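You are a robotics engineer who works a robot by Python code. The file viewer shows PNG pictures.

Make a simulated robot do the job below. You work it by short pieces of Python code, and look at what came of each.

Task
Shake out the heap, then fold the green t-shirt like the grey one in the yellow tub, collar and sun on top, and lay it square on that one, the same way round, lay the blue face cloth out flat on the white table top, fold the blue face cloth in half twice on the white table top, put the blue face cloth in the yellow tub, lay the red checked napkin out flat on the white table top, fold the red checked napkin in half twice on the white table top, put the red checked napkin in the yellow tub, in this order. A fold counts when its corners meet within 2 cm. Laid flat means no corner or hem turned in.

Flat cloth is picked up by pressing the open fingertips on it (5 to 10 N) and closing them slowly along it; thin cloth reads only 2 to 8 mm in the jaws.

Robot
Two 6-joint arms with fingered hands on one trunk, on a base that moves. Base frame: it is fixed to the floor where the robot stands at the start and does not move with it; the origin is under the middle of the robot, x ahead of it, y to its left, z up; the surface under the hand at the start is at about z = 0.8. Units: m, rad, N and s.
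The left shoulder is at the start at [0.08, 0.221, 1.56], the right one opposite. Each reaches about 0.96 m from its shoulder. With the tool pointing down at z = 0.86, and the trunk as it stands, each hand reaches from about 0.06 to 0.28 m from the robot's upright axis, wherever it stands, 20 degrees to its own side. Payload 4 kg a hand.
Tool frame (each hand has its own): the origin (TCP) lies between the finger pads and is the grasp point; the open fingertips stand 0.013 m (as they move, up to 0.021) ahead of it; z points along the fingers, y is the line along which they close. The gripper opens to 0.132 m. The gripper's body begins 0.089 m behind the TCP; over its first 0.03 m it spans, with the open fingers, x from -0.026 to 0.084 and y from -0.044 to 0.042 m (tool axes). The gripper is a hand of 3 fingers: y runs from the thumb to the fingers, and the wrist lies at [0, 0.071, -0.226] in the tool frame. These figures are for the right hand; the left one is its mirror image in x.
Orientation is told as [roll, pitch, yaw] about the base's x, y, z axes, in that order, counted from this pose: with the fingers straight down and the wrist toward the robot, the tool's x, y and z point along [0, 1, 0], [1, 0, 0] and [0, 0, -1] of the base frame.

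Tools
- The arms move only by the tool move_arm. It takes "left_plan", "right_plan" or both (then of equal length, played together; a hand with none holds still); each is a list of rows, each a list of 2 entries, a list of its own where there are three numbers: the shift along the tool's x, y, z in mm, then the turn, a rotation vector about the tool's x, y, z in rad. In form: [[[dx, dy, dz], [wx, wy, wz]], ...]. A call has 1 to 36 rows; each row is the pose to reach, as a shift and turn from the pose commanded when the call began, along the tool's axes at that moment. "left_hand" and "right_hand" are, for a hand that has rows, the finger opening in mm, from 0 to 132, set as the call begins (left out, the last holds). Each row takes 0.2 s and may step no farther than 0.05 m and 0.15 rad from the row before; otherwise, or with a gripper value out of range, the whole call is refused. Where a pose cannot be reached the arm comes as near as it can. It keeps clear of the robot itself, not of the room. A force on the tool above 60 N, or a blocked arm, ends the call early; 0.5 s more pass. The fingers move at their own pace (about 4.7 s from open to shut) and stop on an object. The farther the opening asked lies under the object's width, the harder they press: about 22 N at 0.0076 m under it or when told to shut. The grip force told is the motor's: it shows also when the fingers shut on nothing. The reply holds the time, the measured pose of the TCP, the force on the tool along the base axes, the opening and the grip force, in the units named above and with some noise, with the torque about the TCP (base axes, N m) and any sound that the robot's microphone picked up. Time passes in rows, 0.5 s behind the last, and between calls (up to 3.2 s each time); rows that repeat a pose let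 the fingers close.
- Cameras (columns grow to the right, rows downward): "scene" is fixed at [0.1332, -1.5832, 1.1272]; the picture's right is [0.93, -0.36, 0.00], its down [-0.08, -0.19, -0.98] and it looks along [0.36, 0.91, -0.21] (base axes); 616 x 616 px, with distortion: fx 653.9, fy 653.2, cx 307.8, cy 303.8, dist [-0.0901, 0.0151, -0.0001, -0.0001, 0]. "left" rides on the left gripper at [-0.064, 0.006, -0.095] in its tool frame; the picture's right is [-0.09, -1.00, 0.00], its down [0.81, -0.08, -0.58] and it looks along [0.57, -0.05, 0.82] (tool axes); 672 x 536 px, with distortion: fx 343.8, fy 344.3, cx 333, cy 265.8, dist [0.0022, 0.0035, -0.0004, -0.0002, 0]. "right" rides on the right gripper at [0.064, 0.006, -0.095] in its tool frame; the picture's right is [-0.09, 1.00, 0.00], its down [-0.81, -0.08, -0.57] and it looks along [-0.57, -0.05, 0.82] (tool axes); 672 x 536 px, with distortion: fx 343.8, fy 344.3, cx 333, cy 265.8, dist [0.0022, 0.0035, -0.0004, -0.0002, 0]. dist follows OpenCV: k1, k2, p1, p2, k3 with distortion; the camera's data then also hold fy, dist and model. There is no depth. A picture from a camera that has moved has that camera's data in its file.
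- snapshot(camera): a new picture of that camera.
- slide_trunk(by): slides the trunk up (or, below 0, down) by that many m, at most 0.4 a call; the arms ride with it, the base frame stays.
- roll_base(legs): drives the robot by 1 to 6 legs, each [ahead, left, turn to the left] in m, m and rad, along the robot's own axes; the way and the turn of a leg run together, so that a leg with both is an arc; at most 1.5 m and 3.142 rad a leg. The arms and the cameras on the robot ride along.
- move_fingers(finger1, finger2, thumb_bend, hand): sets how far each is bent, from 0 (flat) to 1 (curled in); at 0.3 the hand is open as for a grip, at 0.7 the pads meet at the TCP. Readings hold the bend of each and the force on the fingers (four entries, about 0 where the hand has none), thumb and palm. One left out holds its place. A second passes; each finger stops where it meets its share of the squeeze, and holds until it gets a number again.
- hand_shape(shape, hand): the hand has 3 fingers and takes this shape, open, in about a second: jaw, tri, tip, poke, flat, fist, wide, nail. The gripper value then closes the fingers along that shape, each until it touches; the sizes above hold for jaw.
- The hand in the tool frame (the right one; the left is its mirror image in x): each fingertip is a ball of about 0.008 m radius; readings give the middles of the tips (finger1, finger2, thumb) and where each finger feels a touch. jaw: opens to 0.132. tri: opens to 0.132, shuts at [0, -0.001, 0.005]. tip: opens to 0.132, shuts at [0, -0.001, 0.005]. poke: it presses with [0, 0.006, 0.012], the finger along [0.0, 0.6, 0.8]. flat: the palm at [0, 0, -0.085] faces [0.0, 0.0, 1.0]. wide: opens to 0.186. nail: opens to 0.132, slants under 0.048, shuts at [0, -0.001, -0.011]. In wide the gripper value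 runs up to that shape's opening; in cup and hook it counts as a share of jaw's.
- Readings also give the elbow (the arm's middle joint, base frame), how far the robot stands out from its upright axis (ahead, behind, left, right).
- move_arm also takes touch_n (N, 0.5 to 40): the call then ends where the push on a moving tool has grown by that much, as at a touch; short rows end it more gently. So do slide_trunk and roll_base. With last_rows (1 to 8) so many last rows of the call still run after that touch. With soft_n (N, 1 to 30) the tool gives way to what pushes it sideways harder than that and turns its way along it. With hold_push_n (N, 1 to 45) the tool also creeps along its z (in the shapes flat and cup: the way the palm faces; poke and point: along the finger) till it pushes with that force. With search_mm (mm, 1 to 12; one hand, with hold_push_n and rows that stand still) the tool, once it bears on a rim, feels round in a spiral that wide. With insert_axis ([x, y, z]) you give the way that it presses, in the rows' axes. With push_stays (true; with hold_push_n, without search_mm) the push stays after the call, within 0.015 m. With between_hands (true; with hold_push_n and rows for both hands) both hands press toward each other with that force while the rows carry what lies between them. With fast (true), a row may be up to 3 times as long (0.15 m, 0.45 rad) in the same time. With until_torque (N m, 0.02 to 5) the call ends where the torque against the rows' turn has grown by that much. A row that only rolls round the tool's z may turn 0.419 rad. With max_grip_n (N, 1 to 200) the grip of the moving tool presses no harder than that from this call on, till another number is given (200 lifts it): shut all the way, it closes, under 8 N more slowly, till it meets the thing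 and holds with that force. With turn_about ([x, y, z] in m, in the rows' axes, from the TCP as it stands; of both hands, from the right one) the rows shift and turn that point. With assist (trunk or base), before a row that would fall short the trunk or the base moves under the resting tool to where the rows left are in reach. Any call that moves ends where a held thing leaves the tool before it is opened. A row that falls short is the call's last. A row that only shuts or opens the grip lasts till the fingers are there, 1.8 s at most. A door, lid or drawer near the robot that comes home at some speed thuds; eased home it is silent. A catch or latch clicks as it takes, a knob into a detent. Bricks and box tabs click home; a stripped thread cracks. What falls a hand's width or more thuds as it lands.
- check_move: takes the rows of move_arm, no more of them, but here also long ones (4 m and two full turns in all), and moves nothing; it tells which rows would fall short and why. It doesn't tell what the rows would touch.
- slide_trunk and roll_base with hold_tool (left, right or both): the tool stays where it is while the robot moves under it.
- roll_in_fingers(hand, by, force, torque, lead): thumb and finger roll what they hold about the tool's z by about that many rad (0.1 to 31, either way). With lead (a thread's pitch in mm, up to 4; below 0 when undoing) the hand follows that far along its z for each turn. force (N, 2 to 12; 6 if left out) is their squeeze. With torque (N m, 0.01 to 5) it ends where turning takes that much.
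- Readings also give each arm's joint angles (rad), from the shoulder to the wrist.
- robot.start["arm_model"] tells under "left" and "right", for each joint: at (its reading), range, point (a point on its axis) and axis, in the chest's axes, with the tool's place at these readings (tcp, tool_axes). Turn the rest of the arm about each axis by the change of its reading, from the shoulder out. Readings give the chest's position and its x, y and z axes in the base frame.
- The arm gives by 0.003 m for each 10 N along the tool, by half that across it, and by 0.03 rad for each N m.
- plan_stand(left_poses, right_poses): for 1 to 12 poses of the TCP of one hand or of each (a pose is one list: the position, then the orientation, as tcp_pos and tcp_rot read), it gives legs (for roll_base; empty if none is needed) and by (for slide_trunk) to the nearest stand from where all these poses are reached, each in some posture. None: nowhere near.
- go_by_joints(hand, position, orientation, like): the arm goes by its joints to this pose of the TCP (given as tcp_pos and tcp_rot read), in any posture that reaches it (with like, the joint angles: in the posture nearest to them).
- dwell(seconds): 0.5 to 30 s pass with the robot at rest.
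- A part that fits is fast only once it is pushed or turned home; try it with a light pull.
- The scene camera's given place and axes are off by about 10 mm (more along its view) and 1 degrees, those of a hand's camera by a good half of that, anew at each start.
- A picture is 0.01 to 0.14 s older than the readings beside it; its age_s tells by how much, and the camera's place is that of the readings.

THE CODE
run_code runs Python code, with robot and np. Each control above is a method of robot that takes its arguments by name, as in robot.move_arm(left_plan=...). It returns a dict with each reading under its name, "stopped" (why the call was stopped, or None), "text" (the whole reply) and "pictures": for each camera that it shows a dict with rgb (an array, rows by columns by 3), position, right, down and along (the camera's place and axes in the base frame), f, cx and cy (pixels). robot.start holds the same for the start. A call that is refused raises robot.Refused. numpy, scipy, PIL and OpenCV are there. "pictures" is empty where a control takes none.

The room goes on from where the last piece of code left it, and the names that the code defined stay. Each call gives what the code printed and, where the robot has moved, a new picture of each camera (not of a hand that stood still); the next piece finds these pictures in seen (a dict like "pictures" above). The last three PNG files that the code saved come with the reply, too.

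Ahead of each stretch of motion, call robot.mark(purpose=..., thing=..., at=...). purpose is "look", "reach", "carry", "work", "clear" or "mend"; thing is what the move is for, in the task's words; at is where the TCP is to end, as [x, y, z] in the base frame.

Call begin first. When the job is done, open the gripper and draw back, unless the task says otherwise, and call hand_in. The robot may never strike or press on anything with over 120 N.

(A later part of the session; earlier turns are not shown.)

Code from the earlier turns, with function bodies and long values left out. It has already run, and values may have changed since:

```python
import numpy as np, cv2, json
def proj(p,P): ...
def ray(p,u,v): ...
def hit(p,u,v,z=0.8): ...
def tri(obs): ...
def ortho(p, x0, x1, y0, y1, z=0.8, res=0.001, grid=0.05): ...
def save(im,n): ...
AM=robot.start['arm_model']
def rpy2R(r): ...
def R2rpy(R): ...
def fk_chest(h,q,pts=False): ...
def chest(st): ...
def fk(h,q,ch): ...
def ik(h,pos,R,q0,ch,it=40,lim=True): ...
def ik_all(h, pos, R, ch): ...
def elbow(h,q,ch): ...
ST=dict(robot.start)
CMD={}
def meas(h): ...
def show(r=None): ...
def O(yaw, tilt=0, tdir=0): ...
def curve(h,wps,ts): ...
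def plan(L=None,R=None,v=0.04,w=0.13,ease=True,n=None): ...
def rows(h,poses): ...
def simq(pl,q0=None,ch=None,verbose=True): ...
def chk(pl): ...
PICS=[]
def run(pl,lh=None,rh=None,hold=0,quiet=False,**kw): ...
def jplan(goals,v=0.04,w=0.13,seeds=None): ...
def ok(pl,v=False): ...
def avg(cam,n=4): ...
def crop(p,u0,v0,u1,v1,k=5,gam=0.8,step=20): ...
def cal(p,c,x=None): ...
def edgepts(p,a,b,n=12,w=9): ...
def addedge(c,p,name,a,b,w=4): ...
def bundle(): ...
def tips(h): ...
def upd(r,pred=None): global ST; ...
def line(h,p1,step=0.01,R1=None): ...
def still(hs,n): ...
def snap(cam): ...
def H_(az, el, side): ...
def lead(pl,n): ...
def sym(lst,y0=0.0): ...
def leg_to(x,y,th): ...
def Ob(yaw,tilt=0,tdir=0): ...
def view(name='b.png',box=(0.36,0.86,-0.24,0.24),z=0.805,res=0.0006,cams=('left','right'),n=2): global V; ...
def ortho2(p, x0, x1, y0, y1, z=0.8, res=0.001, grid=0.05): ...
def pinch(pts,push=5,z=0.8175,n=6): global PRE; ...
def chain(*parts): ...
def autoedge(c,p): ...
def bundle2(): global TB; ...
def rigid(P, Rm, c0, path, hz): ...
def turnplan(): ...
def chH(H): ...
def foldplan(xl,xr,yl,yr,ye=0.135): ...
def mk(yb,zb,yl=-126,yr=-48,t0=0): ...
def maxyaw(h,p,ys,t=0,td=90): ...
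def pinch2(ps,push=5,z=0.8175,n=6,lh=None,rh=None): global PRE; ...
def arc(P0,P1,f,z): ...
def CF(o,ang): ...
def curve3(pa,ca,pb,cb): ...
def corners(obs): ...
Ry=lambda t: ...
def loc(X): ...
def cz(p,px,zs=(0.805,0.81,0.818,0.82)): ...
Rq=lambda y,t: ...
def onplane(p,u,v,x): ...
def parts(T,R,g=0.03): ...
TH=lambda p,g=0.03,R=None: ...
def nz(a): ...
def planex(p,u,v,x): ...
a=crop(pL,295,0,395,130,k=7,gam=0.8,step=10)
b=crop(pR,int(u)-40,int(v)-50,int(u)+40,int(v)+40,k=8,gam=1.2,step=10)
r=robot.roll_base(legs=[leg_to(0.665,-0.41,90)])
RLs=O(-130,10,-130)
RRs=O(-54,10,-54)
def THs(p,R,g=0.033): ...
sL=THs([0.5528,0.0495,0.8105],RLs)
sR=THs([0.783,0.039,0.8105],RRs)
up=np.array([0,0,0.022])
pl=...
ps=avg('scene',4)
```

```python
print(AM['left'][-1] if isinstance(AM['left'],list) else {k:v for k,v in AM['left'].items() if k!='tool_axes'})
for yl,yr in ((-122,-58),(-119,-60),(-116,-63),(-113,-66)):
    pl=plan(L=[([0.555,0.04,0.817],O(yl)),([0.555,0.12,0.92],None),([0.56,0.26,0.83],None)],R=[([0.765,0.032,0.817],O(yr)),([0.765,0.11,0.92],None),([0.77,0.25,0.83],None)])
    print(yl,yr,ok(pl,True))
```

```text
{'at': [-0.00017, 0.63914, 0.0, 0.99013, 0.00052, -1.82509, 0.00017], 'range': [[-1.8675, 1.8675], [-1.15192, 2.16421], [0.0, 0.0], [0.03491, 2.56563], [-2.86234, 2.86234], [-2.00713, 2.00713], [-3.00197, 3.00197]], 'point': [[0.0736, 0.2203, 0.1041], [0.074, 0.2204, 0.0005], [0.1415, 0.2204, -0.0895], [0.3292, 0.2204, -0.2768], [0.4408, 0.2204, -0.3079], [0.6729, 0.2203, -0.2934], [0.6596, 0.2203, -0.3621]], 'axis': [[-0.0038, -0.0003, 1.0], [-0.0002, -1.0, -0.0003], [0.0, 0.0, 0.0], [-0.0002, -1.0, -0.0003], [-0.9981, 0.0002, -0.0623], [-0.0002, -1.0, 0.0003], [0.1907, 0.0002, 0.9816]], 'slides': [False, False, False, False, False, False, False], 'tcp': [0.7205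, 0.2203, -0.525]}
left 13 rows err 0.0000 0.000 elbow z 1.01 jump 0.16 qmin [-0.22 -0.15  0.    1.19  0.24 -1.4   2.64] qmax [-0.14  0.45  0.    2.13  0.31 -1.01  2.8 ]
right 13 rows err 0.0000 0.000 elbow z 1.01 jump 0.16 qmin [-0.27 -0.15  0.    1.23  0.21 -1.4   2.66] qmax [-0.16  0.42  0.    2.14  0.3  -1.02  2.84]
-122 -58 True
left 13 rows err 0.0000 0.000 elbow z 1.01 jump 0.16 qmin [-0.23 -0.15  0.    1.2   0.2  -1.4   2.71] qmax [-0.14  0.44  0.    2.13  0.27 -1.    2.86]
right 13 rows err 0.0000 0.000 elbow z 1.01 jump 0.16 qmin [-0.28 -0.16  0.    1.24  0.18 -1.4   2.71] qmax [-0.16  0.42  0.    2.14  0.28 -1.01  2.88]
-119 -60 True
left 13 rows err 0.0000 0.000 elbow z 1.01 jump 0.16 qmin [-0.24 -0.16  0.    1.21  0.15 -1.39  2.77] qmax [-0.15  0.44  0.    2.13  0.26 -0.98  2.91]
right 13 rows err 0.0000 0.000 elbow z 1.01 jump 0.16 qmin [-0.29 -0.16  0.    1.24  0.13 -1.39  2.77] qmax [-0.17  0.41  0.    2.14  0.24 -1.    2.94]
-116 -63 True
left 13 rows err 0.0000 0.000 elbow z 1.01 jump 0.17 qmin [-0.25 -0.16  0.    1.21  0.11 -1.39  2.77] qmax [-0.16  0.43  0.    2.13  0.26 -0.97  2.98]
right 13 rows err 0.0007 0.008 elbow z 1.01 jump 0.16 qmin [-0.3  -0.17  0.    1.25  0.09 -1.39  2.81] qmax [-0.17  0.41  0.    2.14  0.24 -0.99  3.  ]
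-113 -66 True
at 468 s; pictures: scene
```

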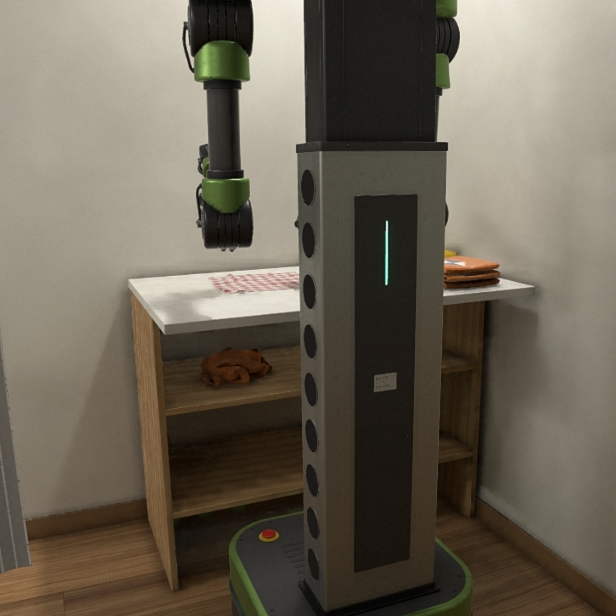

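```python
A=hit(V['left'],286,129,0.802);B=hit(V['right'],379,147,0.802);print(A,B,np.linalg.norm(A-B))
e=(B-A)[:2];e/=np.linalg.norm(e);n=np.array([-e[1],e[0]])
gA=A[:2]+0.031*e+0.021*n;gB=B[:2]-0.031*e+0.022*n
print(gA,gB)
robot.mark(purpose='reach',thing='red checked napkin',at=[*gA,0.815])
pinch2({'left':(gA,O(-117)),'right':(gB,O(-63))},push=7,z=0.816,n=7)
```

```text
[0.52317435 0.01989614 0.802     ] [0.79655217 0.00960807 0.802     ] 0.27357134003123795
[0.55494215 0.03971548] [0.76640144 0.03275831]
t 470.7 stopped: None base [0.6646, -0.412, 1.569] H 1.3905
  left [0.5548, 0.0398, 0.8147] [ 0.00e+00 -1.00e-01 -1.17e+02] F [-0.7, 0.7, 5.7] gap 0.025 gf 0.1 [0.1, 0.0, 0.1, 0.0, 0.0, 0.1] q [-0.24 -0.17  0.    1.93  0.16 -1.08  2.89]
  right [0.7661, 0.0335, 0.8149] [  0.    0.3 -62.9] F [0.3, -0.8, 7.3] gap 0.0241 gf 0.0 [0.1, 0.0, 0.0, 0.1, 0.3, 0.0] q [-0.29 -0.18  0.    1.93  0.14 -1.06  2.93]
t 473.9 stopped: None base [0.6646, -0.412, 1.569] H 1.3903
  left [0.555, 0.0403, 0.8138] [   0.    0. -117.] F [0.8, 0.1, 6.3] gap 0.0 gf 22.0 [0.0, 0.0, 0.0, 0.0, 0.0, 0.1] q [-0.24 -0.17  0.    1.92  0.16 -1.07  2.89]
  right [0.7658, 0.0338, 0.8132] [  0.    0.4 -62.8] F [-1.7, -0.7, 7.4] gap 0.0 gf 22.0 [0.0, 0.1, 0.1, 0.0, 0.1, 0.1] q [-0.29 -0.18  0.    1.93  0.14 -1.06  2.93]
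at 474 s; pictures: scene, right, left, a.png
```

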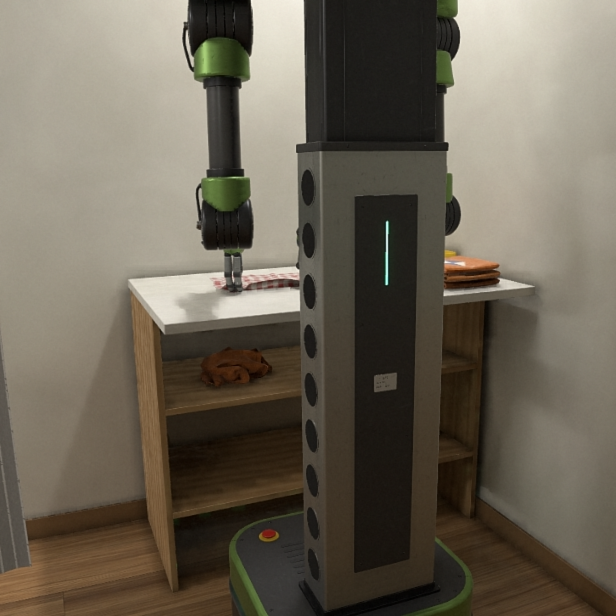

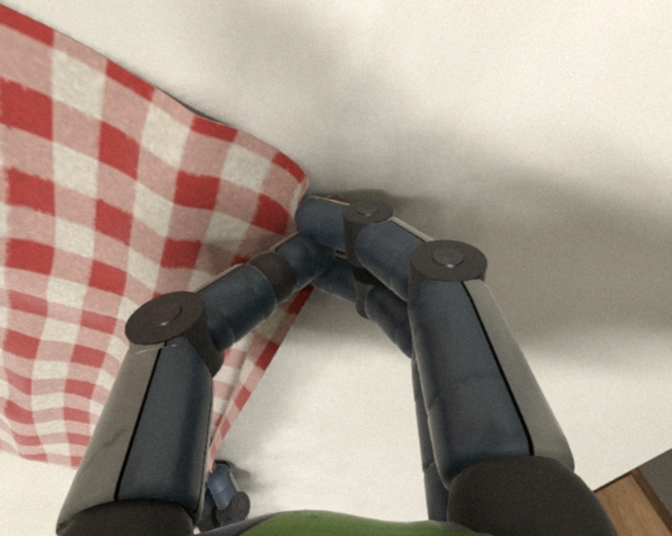

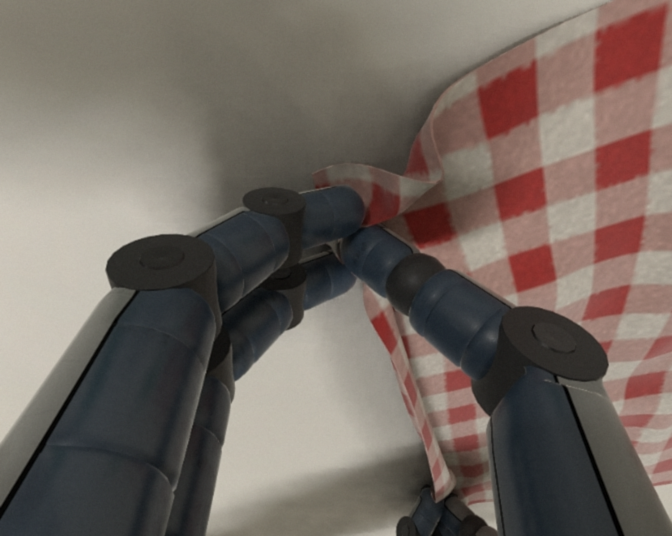

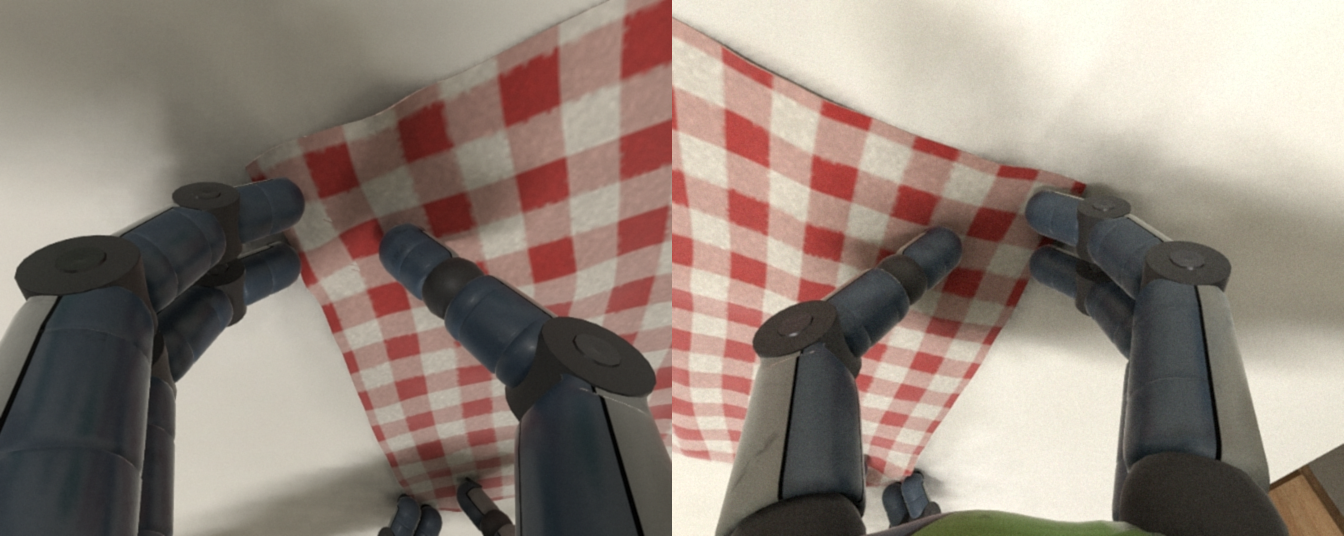

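```python
robot.mark(purpose='work',thing='red checked napkin',at=[0.565,0.16,0.88])
def pr(dy,z,dx=0.0,s=0.004): return ([0.555+s+dx,0.040+dy,z],[0.766-s+dx,0.033+dy,z])
W=[pr(0.004,0.835),pr(0.025,0.868,0.001),pr(0.07,0.893,0.003),pr(0.125,0.888,0.005)]
pl=plan(L=[(w[0],None) for w in W],R=[(w[1],None) for w in W],v=0.018)
assert ok(pl)
run(pl)
view(box=(0.48,0.88,0.0,0.36),z=0.8025,res=0.0006,n=4)
ps=avg('scene',4)
save(crop(ps,190,225,310,305,k=10,gam=0.9,step=10),'a.png')
```

```text
t 476.8 stopped: None base [0.6646, -0.412, 1.569] H 1.3902
  left [0.5638, 0.1646, 0.885] [   0.    -0.2 -117. ] F [0.4, -0.7, 0.6] gap 0.0 gf 22.1 [0.1, 0.0, 0.0, 0.0, 0.0, 0.0] q [-0.19  0.18  0.    1.74  0.18 -1.25  2.87]
  right [0.7679, 0.1579, 0.8848] [ -0.1   0.1 -62.8] F [-0.6, -1.0, 1.2] gap 0.0 gf 2.5 [0.0, 0.1, 0.0, 0.1, 0.1, 0.0] q [-0.21  0.17  0.    1.76  0.18 -1.25  2.87]
at 477 s; pictures: scene, right, left, b.png, a.png
```

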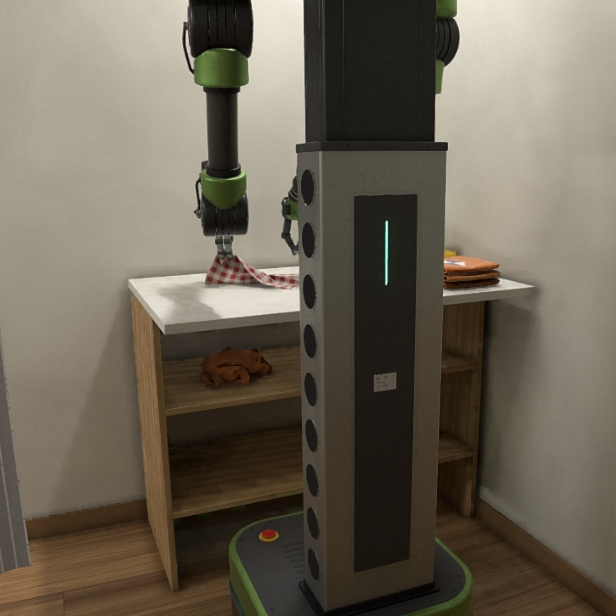

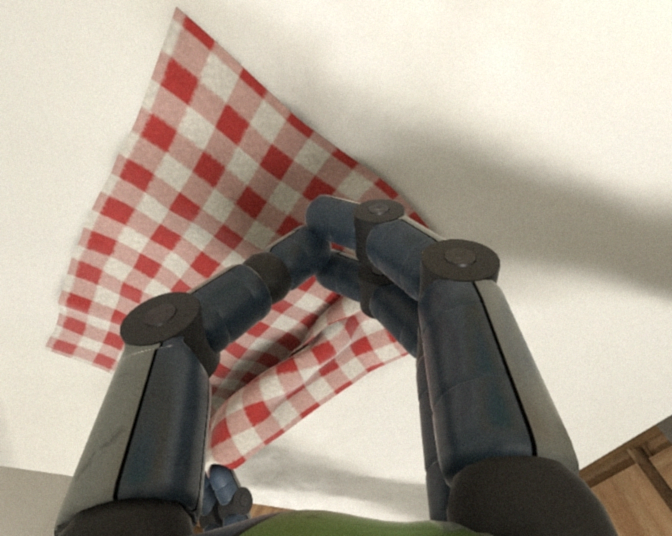

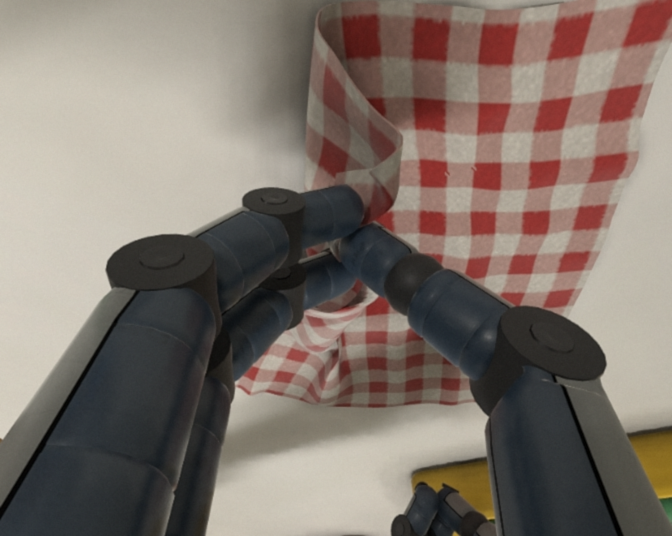

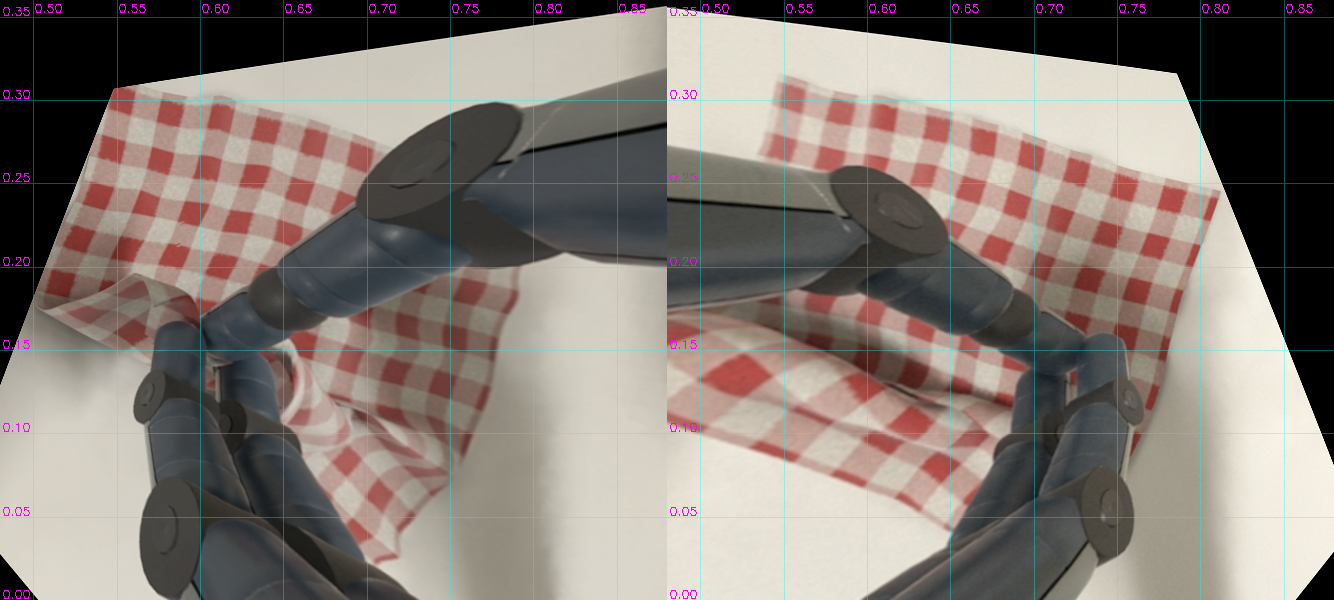

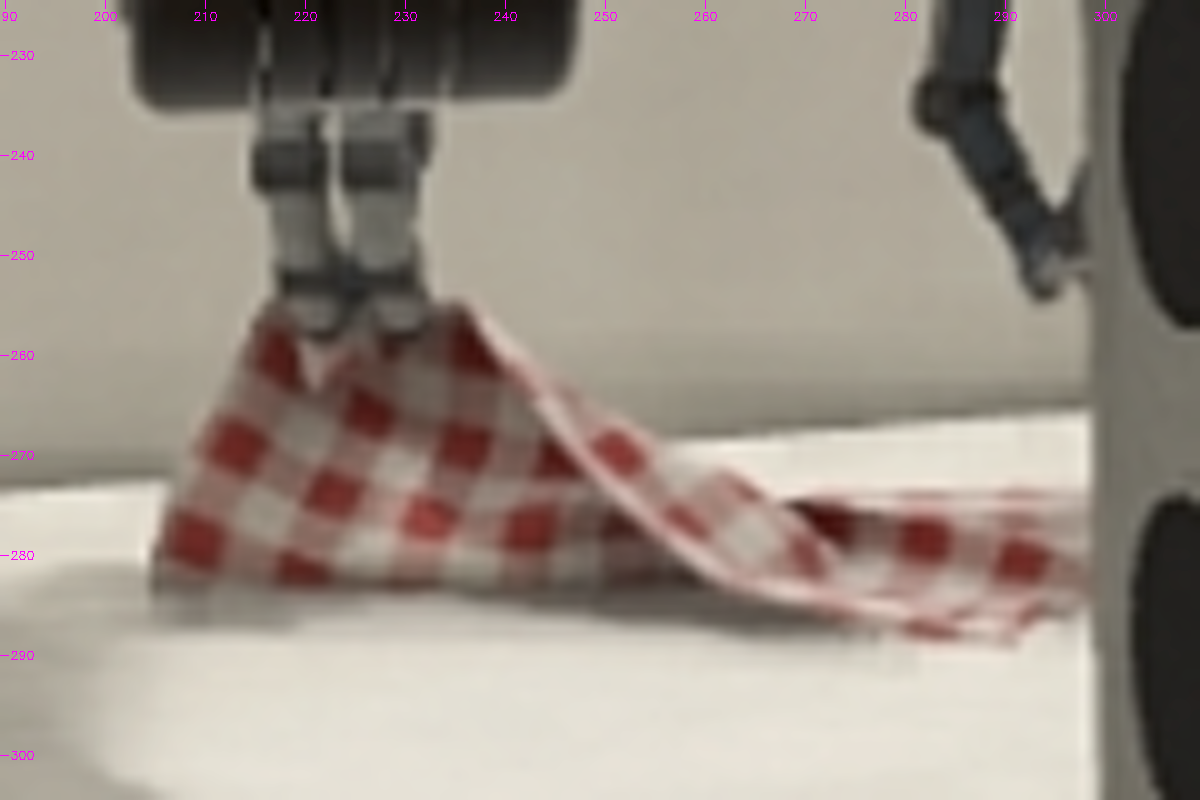

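```python
P=PICS[-2]
a=crop(P['left'],280,140,460,320,k=4,gam=0.7,step=20);b=crop(P['right'],220,140,400,320,k=4,gam=0.7,step=20)
a2=crop(PRE['left'],240,140,420,320,k=4,gam=0.7,step=20);b2=crop(PRE['right'],250,140,430,320,k=4,gam=0.7,step=20)
save(np.vstack([np.hstack([a2,b2]),np.hstack([a,b])]),'a.png')
for h in ('left','right'):
    print(h,ST[h+'_bend'],ST[h+'_fingertips'],ST[h+'_shape'])
print(ST['text'])
```

```text
Traceback (most recent call last):
  File "code192", line 2, in <module>
    a=crop(P['left'],280,140,460,320,k=4,gam=0.7,step=20);b=crop(P['right'],220,140,400,320,k=4,gam=0.7,step=20)
           ~^^^^^^^^
KeyError: 'left'
at 477 s; pictures: none, as the robot has not moved
```

```python
print([list(P.keys()) for P in PICS[-5:]])
for h in ('left','right'):
    print(h,ST[h+'_bend'],ST[h+'_fingertips'],ST[h+'_shape'])
print(ST['text'])
a2=crop(PRE['left'],240,140,420,320,k=4,gam=0.7,step=20);b2=crop(PRE['right'],250,140,430,320,k=4,gam=0.7,step=20)
a=crop(V['left'],280,140,460,320,k=4,gam=0.7,step=20);b=crop(V['right'],220,140,400,320,k=4,gam=0.7,step=20)
save(np.vstack([np.hstack([a2,b2]),np.hstack([a,b])]),'a.png')
```

```text
[[], [], [], [], []]
left [0.72, 0.73, 0.73] [[-0.0118, 0.0033, 0.0041], [0.0112, 0.0007, 0.0049], [0.0003, -0.0078, 0.0024]] jaw
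right [0.72, 0.72, 0.73] [[0.012, 0.0026, 0.0041], [-0.0125, 0.0035, 0.0037], [-0.0004, -0.0052, 0.0026]] jaw
t: 476.8
left_tcp_pos: [0.5638, 0.1646, 0.885]
left_tcp_rot: [0.0, -0.004, -2.042]
left_ft_force: [0.4, -0.7, 0.6]
left_torque: [0.12, 0.05, 0.05]
left_finger_gap: 0.0
left_finger_force: 22.1
left_shape: jaw
left_bend: [0.72, 0.73, 0.73]
left_finger forces: [0.1, 0.0, 0.0, 0.0, 0.0, 0.0]
left_fingertips: [[-0.0118, 0.0033, 0.0041], [0.0112, 0.0007, 0.0049], [0.0003, -0.0078, 0.0024]]
left_joint angles: [-0.194, 0.183, 0.0, 1.745, 0.182, -1.255, 2.871]
left_elbow: [0.467, -0.228, 1.028]
right_tcp_pos: [0.7679, 0.1579, 0.8848]
right_tcp_rot: [-0.002, 0.002, -1.096]
right_ft_force: [-0.6, -1.0, 1.2]
right_torque: [0.16, -0.13, -0.04]
right_finger_gap: 0.0
right_finger_force: 2.5
right_shape: jaw
right_bend: [0.72, 0.72, 0.73]
right_finger forces: [0.0, 0.1, 0.0, 0.1, 0.1, 0.0]
right_fingertips: [[0.012, 0.0026, 0.0041], [-0.0125, 0.0035, 0.0037], [-0.0004, -0.0052, 0.0026]]
right_joint angles: [-0.206, 0.168, 0.0, 1.763, 0.185, -1.251, 2.873]
right_elbow: [0.868, -0.235, 1.027]
left joints allow a turn about the tool's z of: [1.571, 0.0]
right joints allow a turn about the tool's z of: [0.0, -1.571]
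trunk travel left (down, up): [-0.643, 0.197]
robot x, y, heading: [0.6646, -0.412, 1.569]
stands out: [0.63, 0.29, 0.3, 0.31]
chest position: [0.6665, -0.4084, 1.3902]
chest axes: [[0.0035, 1.0, -0.0025], [-1.0, 0.0035, 0.0], [0.0, 0.0025, 1.0]]
at 477 s; pictures: a.png
```

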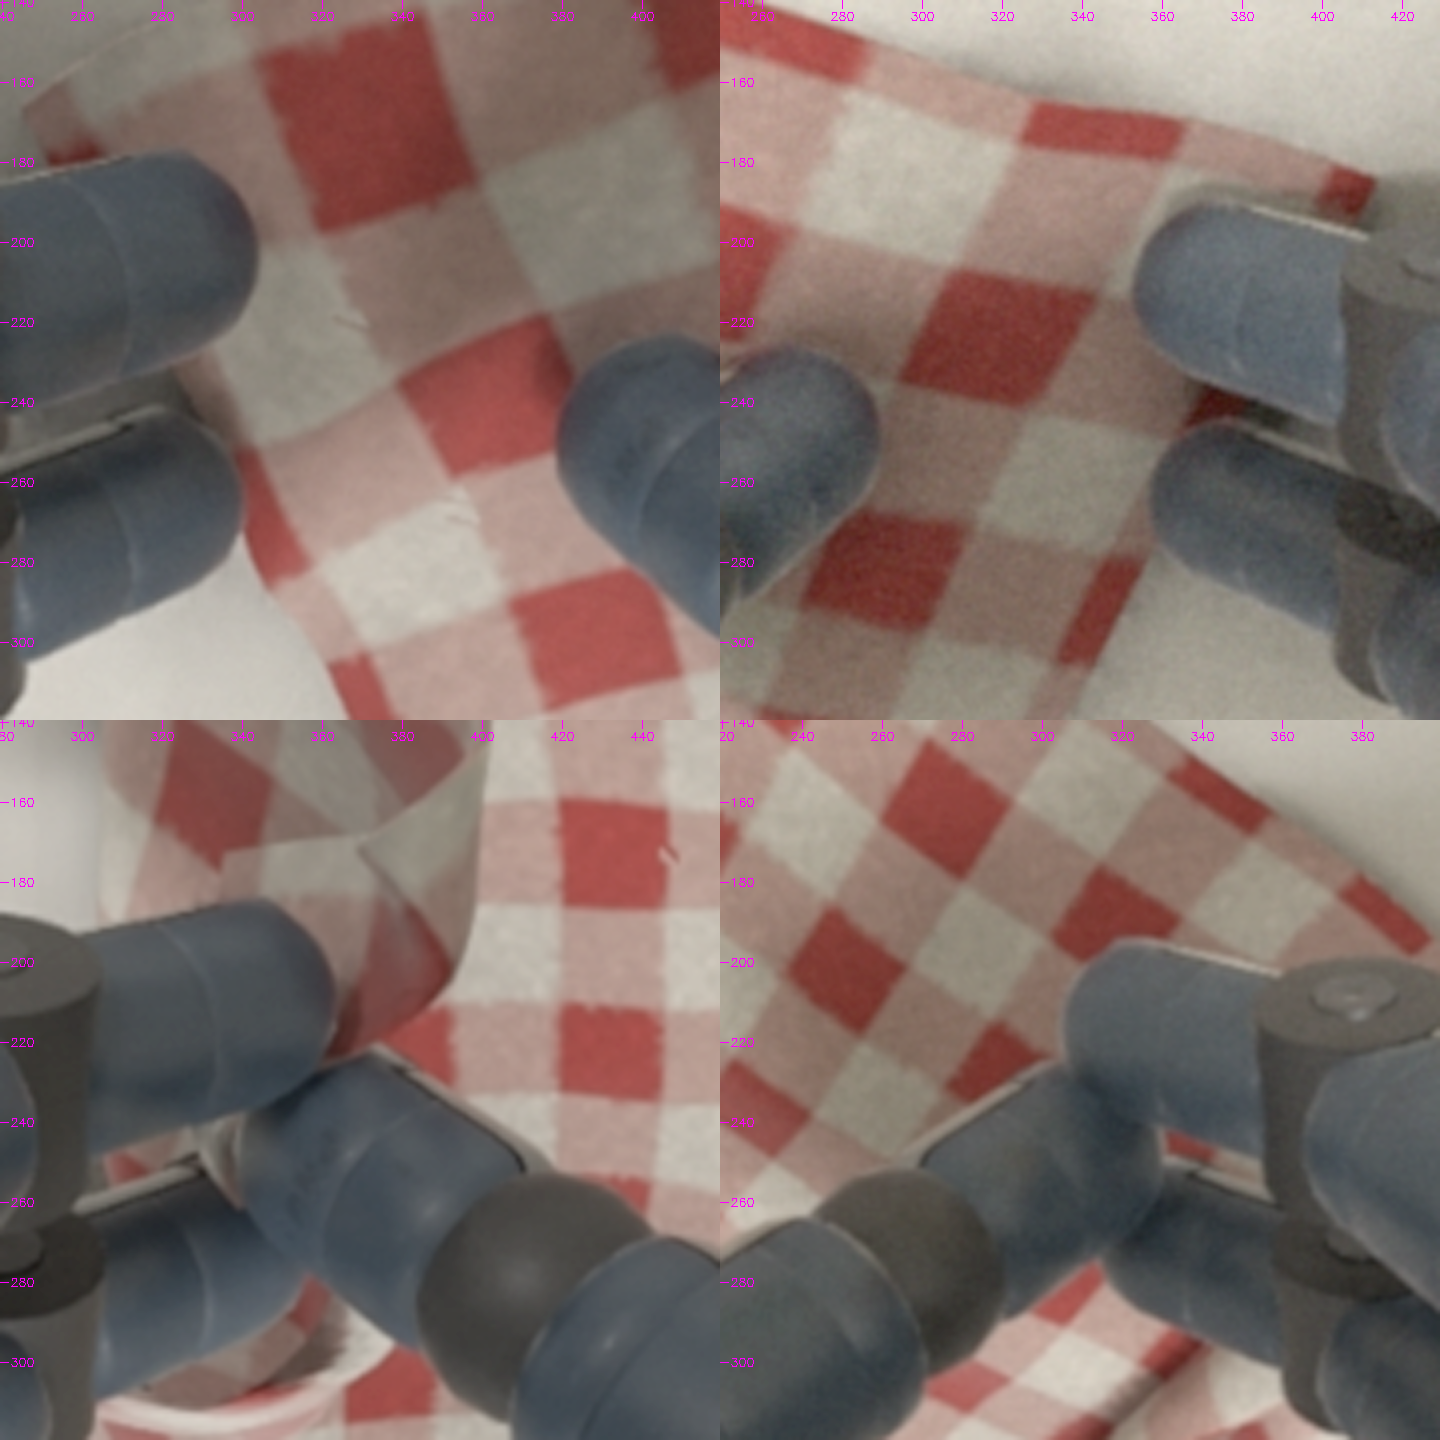

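```python
robot.mark(purpose='mend',thing='red checked napkin',at=[0.74,0.03,0.93])
pl=plan(L=[([0.548,0.10,0.885],None),([0.530,0.045,0.84],None)],R=[([0.755,0.09,0.915],O(-59)),([0.735,0.025,0.925],O(-57))],v=0.022)
assert ok(pl,True)
run(pl,rh=36)
view(box=(0.46,0.86,-0.08,0.30),z=0.8025,res=0.0006,n=4)
ps=avg('scene',4)
save(crop(ps,190,235,310,305,k=10,gam=0.9,step=10),'a.png')
```

```text
left 9 rows err 0.0001 0.000 elbow z 1.01 jump 0.06 qmin [-0.19 -0.15  0.    1.75  0.19 -1.29  2.82] qmax [-0.16  0.17  0.    1.99  0.21 -1.17  2.87]
right 9 rows err 0.0001 0.000 elbow z 1.01 jump 0.07 qmin [-0.37 -0.09  0.    1.77  0.14 -1.41  2.87] qmax [-0.21  0.16  0.    2.18  0.19 -1.26  2.96]
t 479.7 stopped: None base [0.6646, -0.4119, 1.569] H 1.3902
  left [0.5297, 0.0449, 0.8393] [   0.    -0.2 -117. ] F [0.4, 0.1, 1.1] gap 0.0 gf 22.1 [0.0, 0.1, 0.0, 0.0, 0.0, 0.0] q [-0.16 -0.16  0.    2.    0.21 -1.17  2.82]
  right [0.7343, 0.025, 0.9248] [  0.2   0.1 -57.1] F [-0.4, -0.9, 1.0] gap 0.0347 gf 0.0 [0.0, 0.1, 0.0, 0.0, 0.0, 0.0] q [-0.38 -0.09  0.    2.19  0.13 -1.4   2.96]
at 480 s; pictures: scene, right, left, b.png, a.png
```

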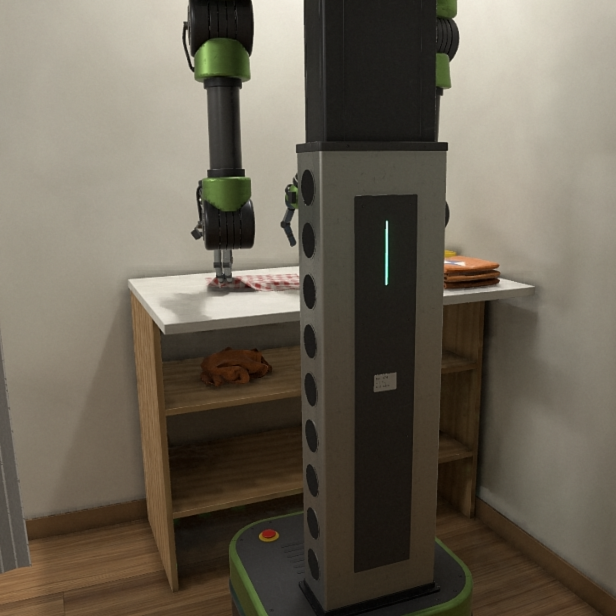

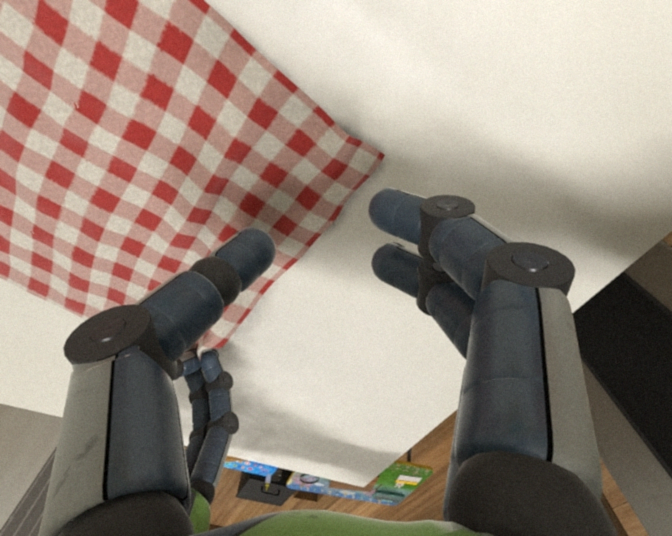

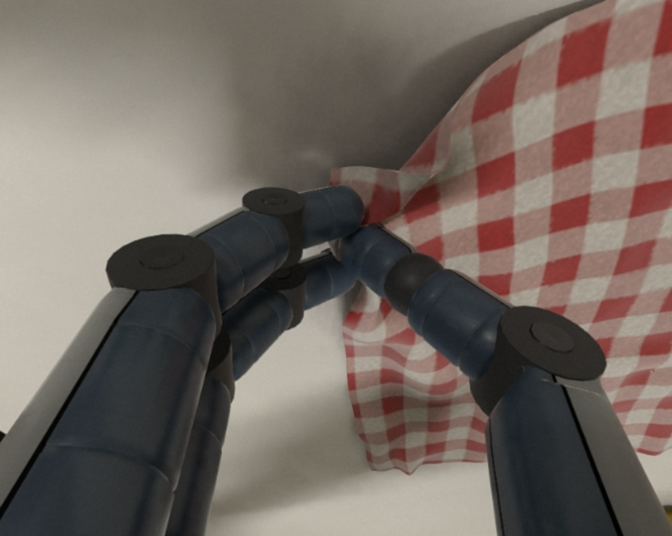

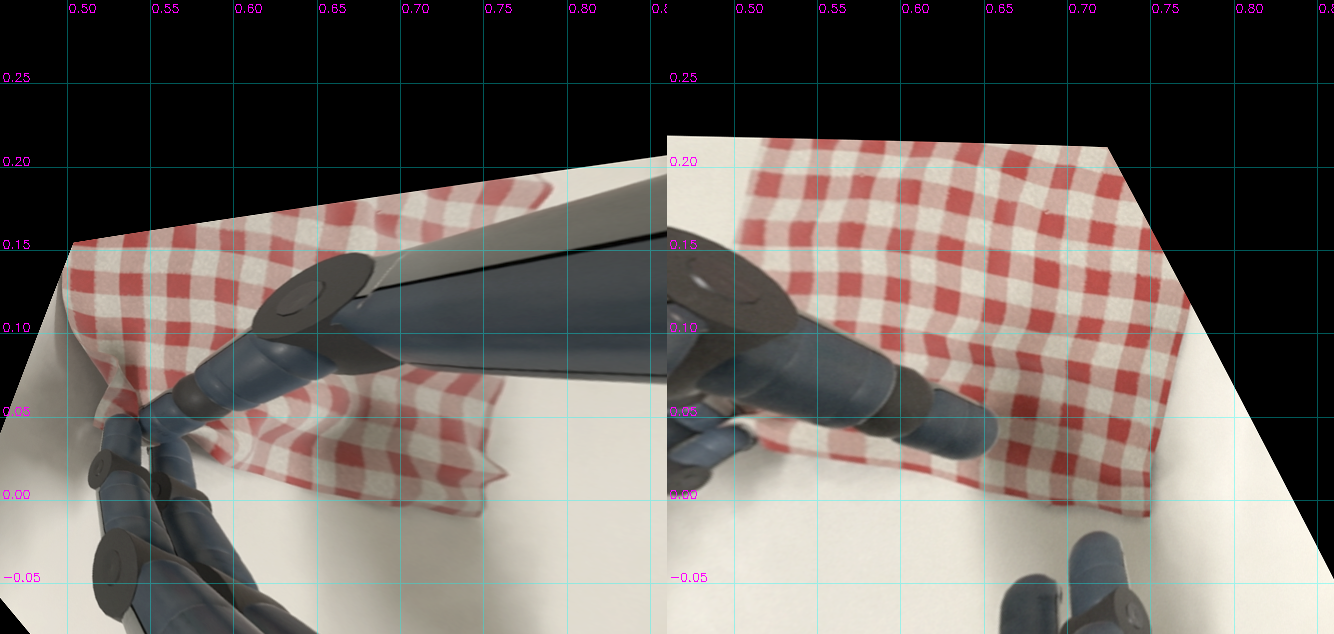

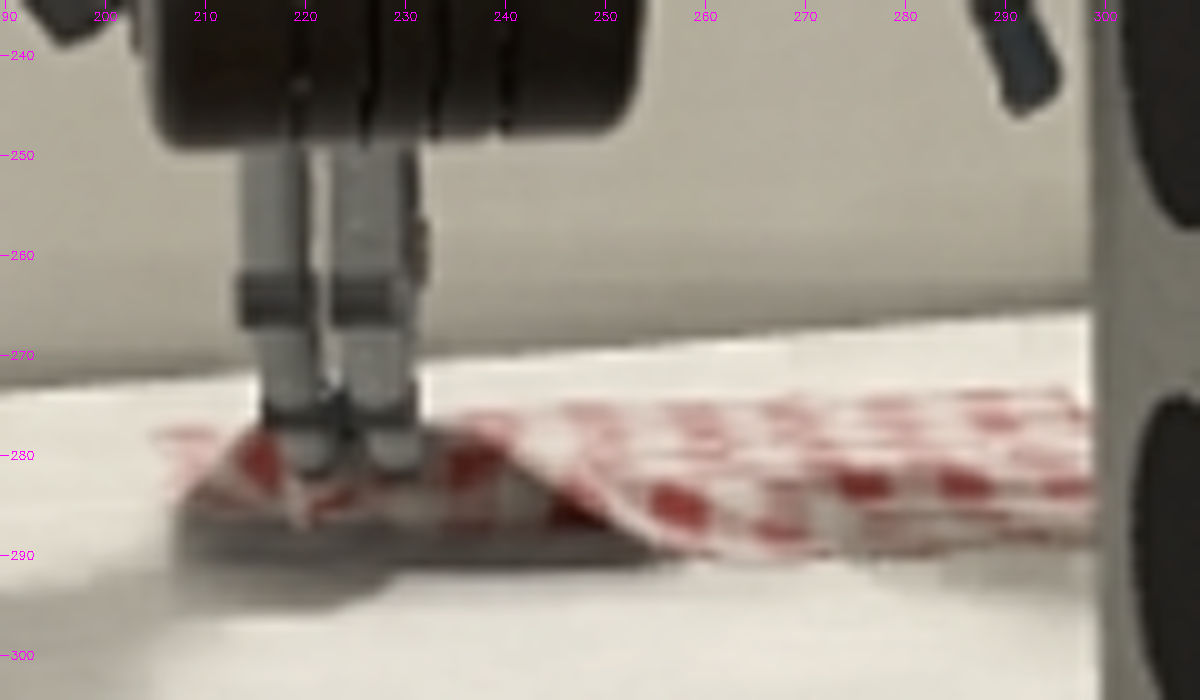

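```python
B=hit(V['right'],384,156,0.802);print(B)
gB=B[:2]+0.041*np.array([np.cos(np.radians(126)),np.sin(np.radians(126))])
Rb=O(-55,3,-55)
robot.mark(purpose='mend',thing='red checked napkin',at=[*gB,0.816])
pinch2({'right':(gB,Rb)},push=8,z=0.817,n=9)
print(ST['right_fingertips'],ST['right_bend'])
pc=snap('right')
save(np.hstack([crop(PRE['right'],220,120,440,320,k=3,gam=0.7,step=20),crop(pc,220,120,440,320,k=3,gam=0.7,step=20)]),'a.png')
```

```text
[ 0.7485202  -0.01032846  0.802     ]
t 483.2 stopped: None base [0.6646, -0.4119, 1.569] H 1.3903
  left [0.5297, 0.0448, 0.8396] [ 0.00e+00 -1.00e-01 -1.17e+02] F [0.2, 0.3, 1.0] gap 0.0 gf 22.4 [0.0, 0.0, 0.0, 0.1, 0.1, 0.0] q [-0.16 -0.16  0.    2.    0.21 -1.17  2.82]
  right [0.7243, 0.0228, 0.8161] [  0.1  -2.7 -55.1] F [-0.6, -0.2, 4.8] gap 0.0351 gf 0.1 [0.1, 0.0, 0.0, 0.1, 0.0, 0.1] q [-0.4  -0.13  0.    1.91  0.14 -1.13  2.92]
t 487.0 stopped: None base [0.6646, -0.412, 1.569] H 1.3902
  left [0.5299, 0.0447, 0.8395] [ 0.00e+00 -1.00e-01 -1.17e+02] F [0.9, -0.1, 1.0] gap 0.0 gf 21.9 [0.0, 0.0, 0.0, 0.1, 0.0, 0.0] q [-0.16 -0.16  0.    2.    0.21 -1.17  2.82]
  right [0.7244, 0.0226, 0.8143] [  0.1  -2.7 -55.1] F [-0.8, -1.5, 7.9] gap 0.0 gf 22.0 [0.0, 0.0, 0.0, 0.0, 0.0, 0.0] q [-0.4  -0.13  0.    1.9   0.14 -1.13  2.92]
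[[0.0116, -0.0005, 0.0056], [-0.0126, -0.0005, 0.0052], [0.0, -0.002, 0.0026]] [0.73, 0.73, 0.7]
at 487 s; pictures: scene, right, a.png
```

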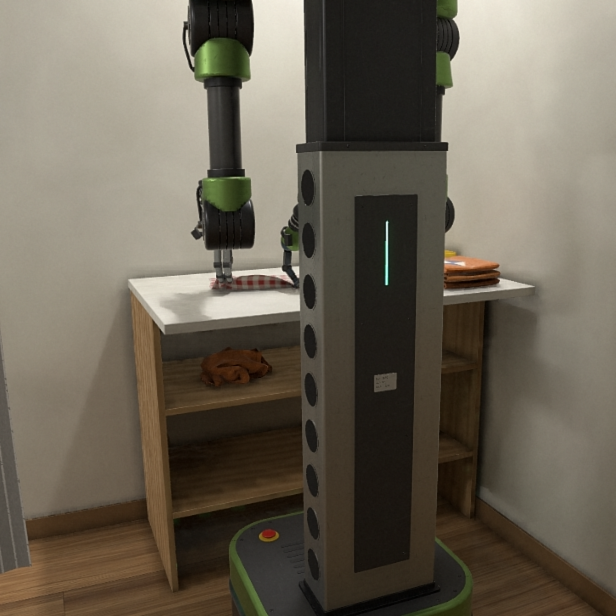

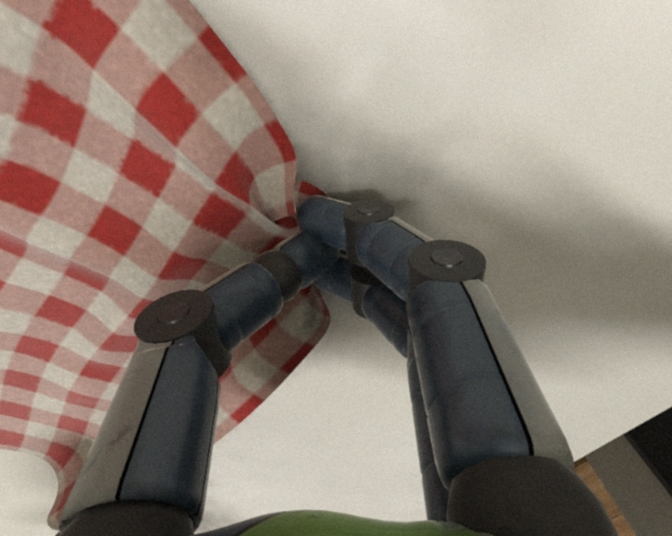

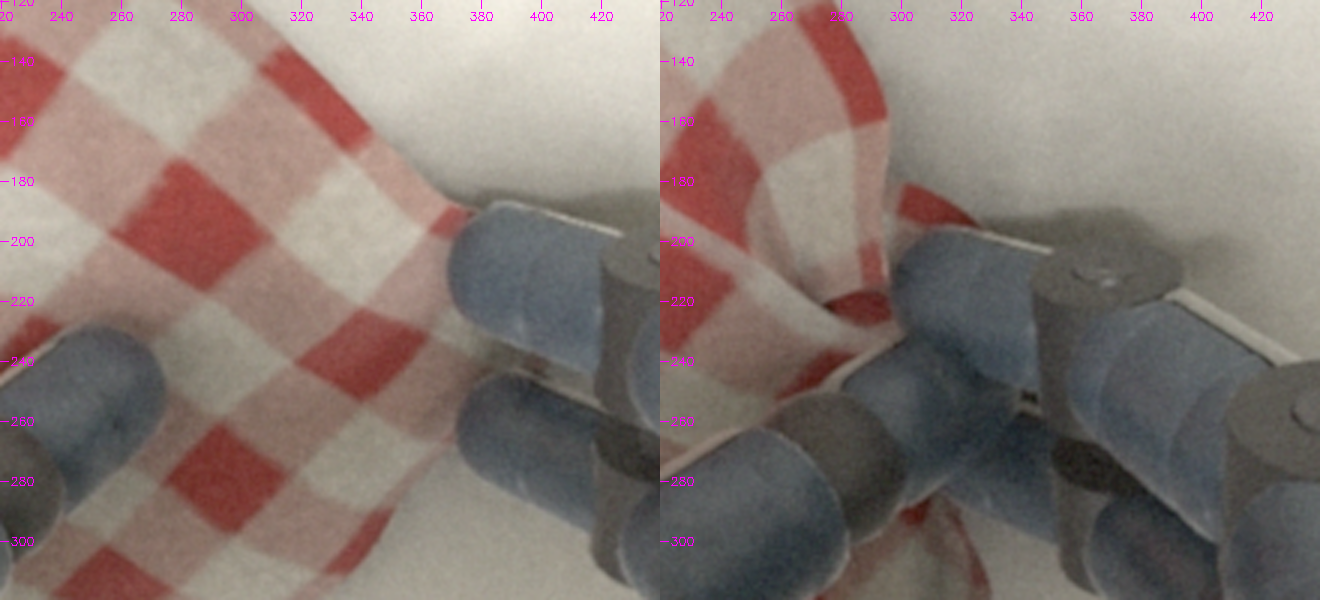

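```python
robot.mark(purpose='mend',thing='red checked napkin',at=[0.723,0.024,0.84])
pl=plan(R=[([0.7235,0.024,0.841],O(-55))],n=4)
run(pl)
print(ST['right_fingertips'],ST['right_bend'])
pc=snap('right')
save(crop(pc,200,100,440,340,k=4,gam=0.7,step=20),'a.png')
```

```text
t 488.3 stopped: None base [0.6646, -0.4119, 1.569] H 1.3902
  left [0.5297, 0.045, 0.8395] [   0.    -0.2 -117. ] F [0.3, -0.2, 0.8] gap 0.0 gf 22.2 [0.1, 0.1, 0.0, 0.0, 0.0, 0.1] q [-0.16 -0.16  0.    2.    0.21 -1.17  2.82]
  right [0.7236, 0.0235, 0.8384] [  0.   -0.2 -54.7] F [-0.4, -1.0, 0.4] gap 0.0 gf 19.4 [0.0, 0.0, 0.1, 0.0, 0.1, 0.0] q [-0.4  -0.15  0.    1.98  0.16 -1.15  2.9 ]
[[0.0116, -0.0005, 0.0056], [-0.0121, 0.0007, 0.0051], [0.0002, -0.0034, 0.0025]] [0.73, 0.72, 0.7]
at 489 s; pictures: scene, right, a.png
```

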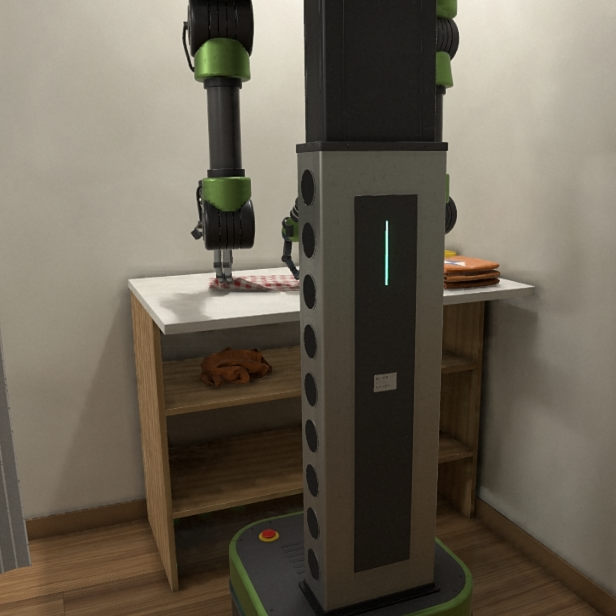

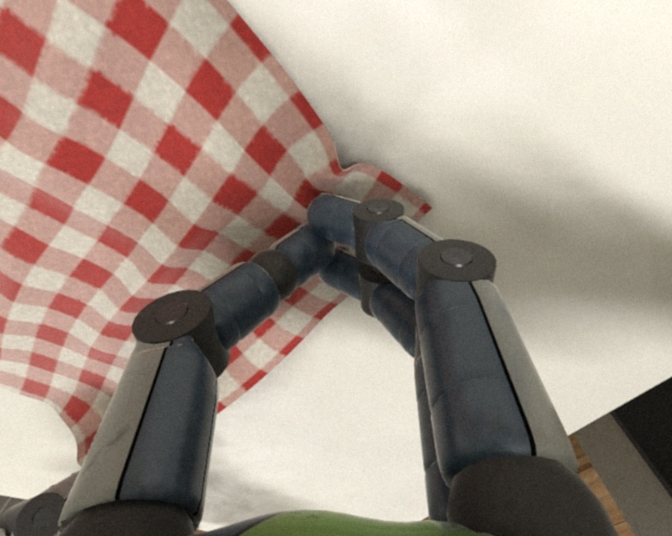

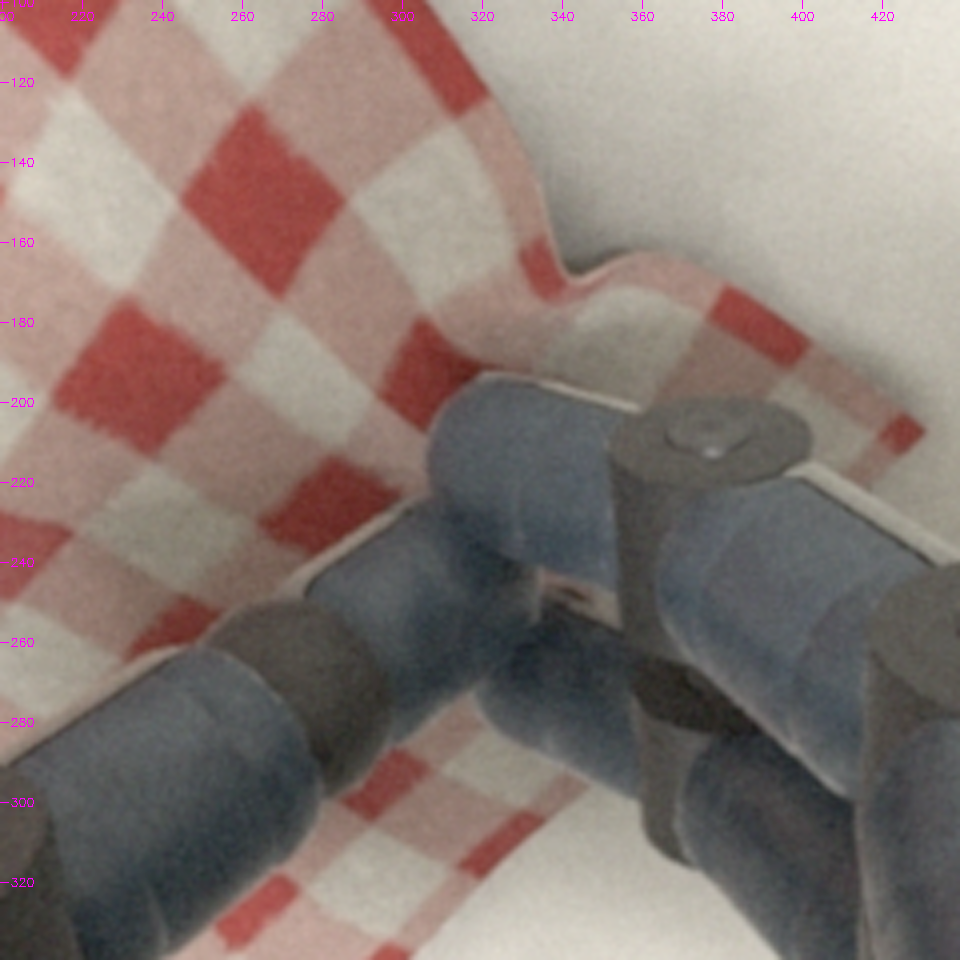

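```python
qc=cal(pc,'right');B=hit(qc,430,207,0.802);print(B)
dB=np.array([np.cos(np.radians(126)),np.sin(np.radians(126))])
gB=B[:2]+0.052*dB
robot.mark(purpose='mend',thing='red checked napkin',at=[*gB,0.816])
run(plan(R=[([*gB,0.845],O(-55,1,-55))],n=6),rh=44)
view(box=(0.64,0.80,-0.04,0.12),z=0.8025,res=0.00025,n=4)
save(crop(V['left'],330,370,500,500,k=6,gam=0.8,step=20),'a.png')
```

```text
[ 0.74710364 -0.01857898  0.802     ]
t 490.8 stopped: None base [0.6646, -0.412, 1.569] H 1.3902
  left [0.5297, 0.045, 0.8394] [ 0.00e+00 -1.00e-01 -1.17e+02] F [0.4, 0.1, 0.9] gap 0.0 gf 22.2 [0.0, 0.1, 0.0, 0.0, 0.0, 0.1] q [-0.16 -0.16  0.    2.    0.21 -1.17  2.82]
  right [0.7167, 0.0239, 0.8445] [ -0.2  -1.  -55.2] F [-0.5, -0.9, 0.4] gap 0.0425 gf 0.1 [0.1, 0.0, 0.0, 0.0, 0.1, 0.1] q [-0.42 -0.13  0.    1.98  0.13 -1.18  2.94]
at 491 s; pictures: scene, right, b.png, a.png
```

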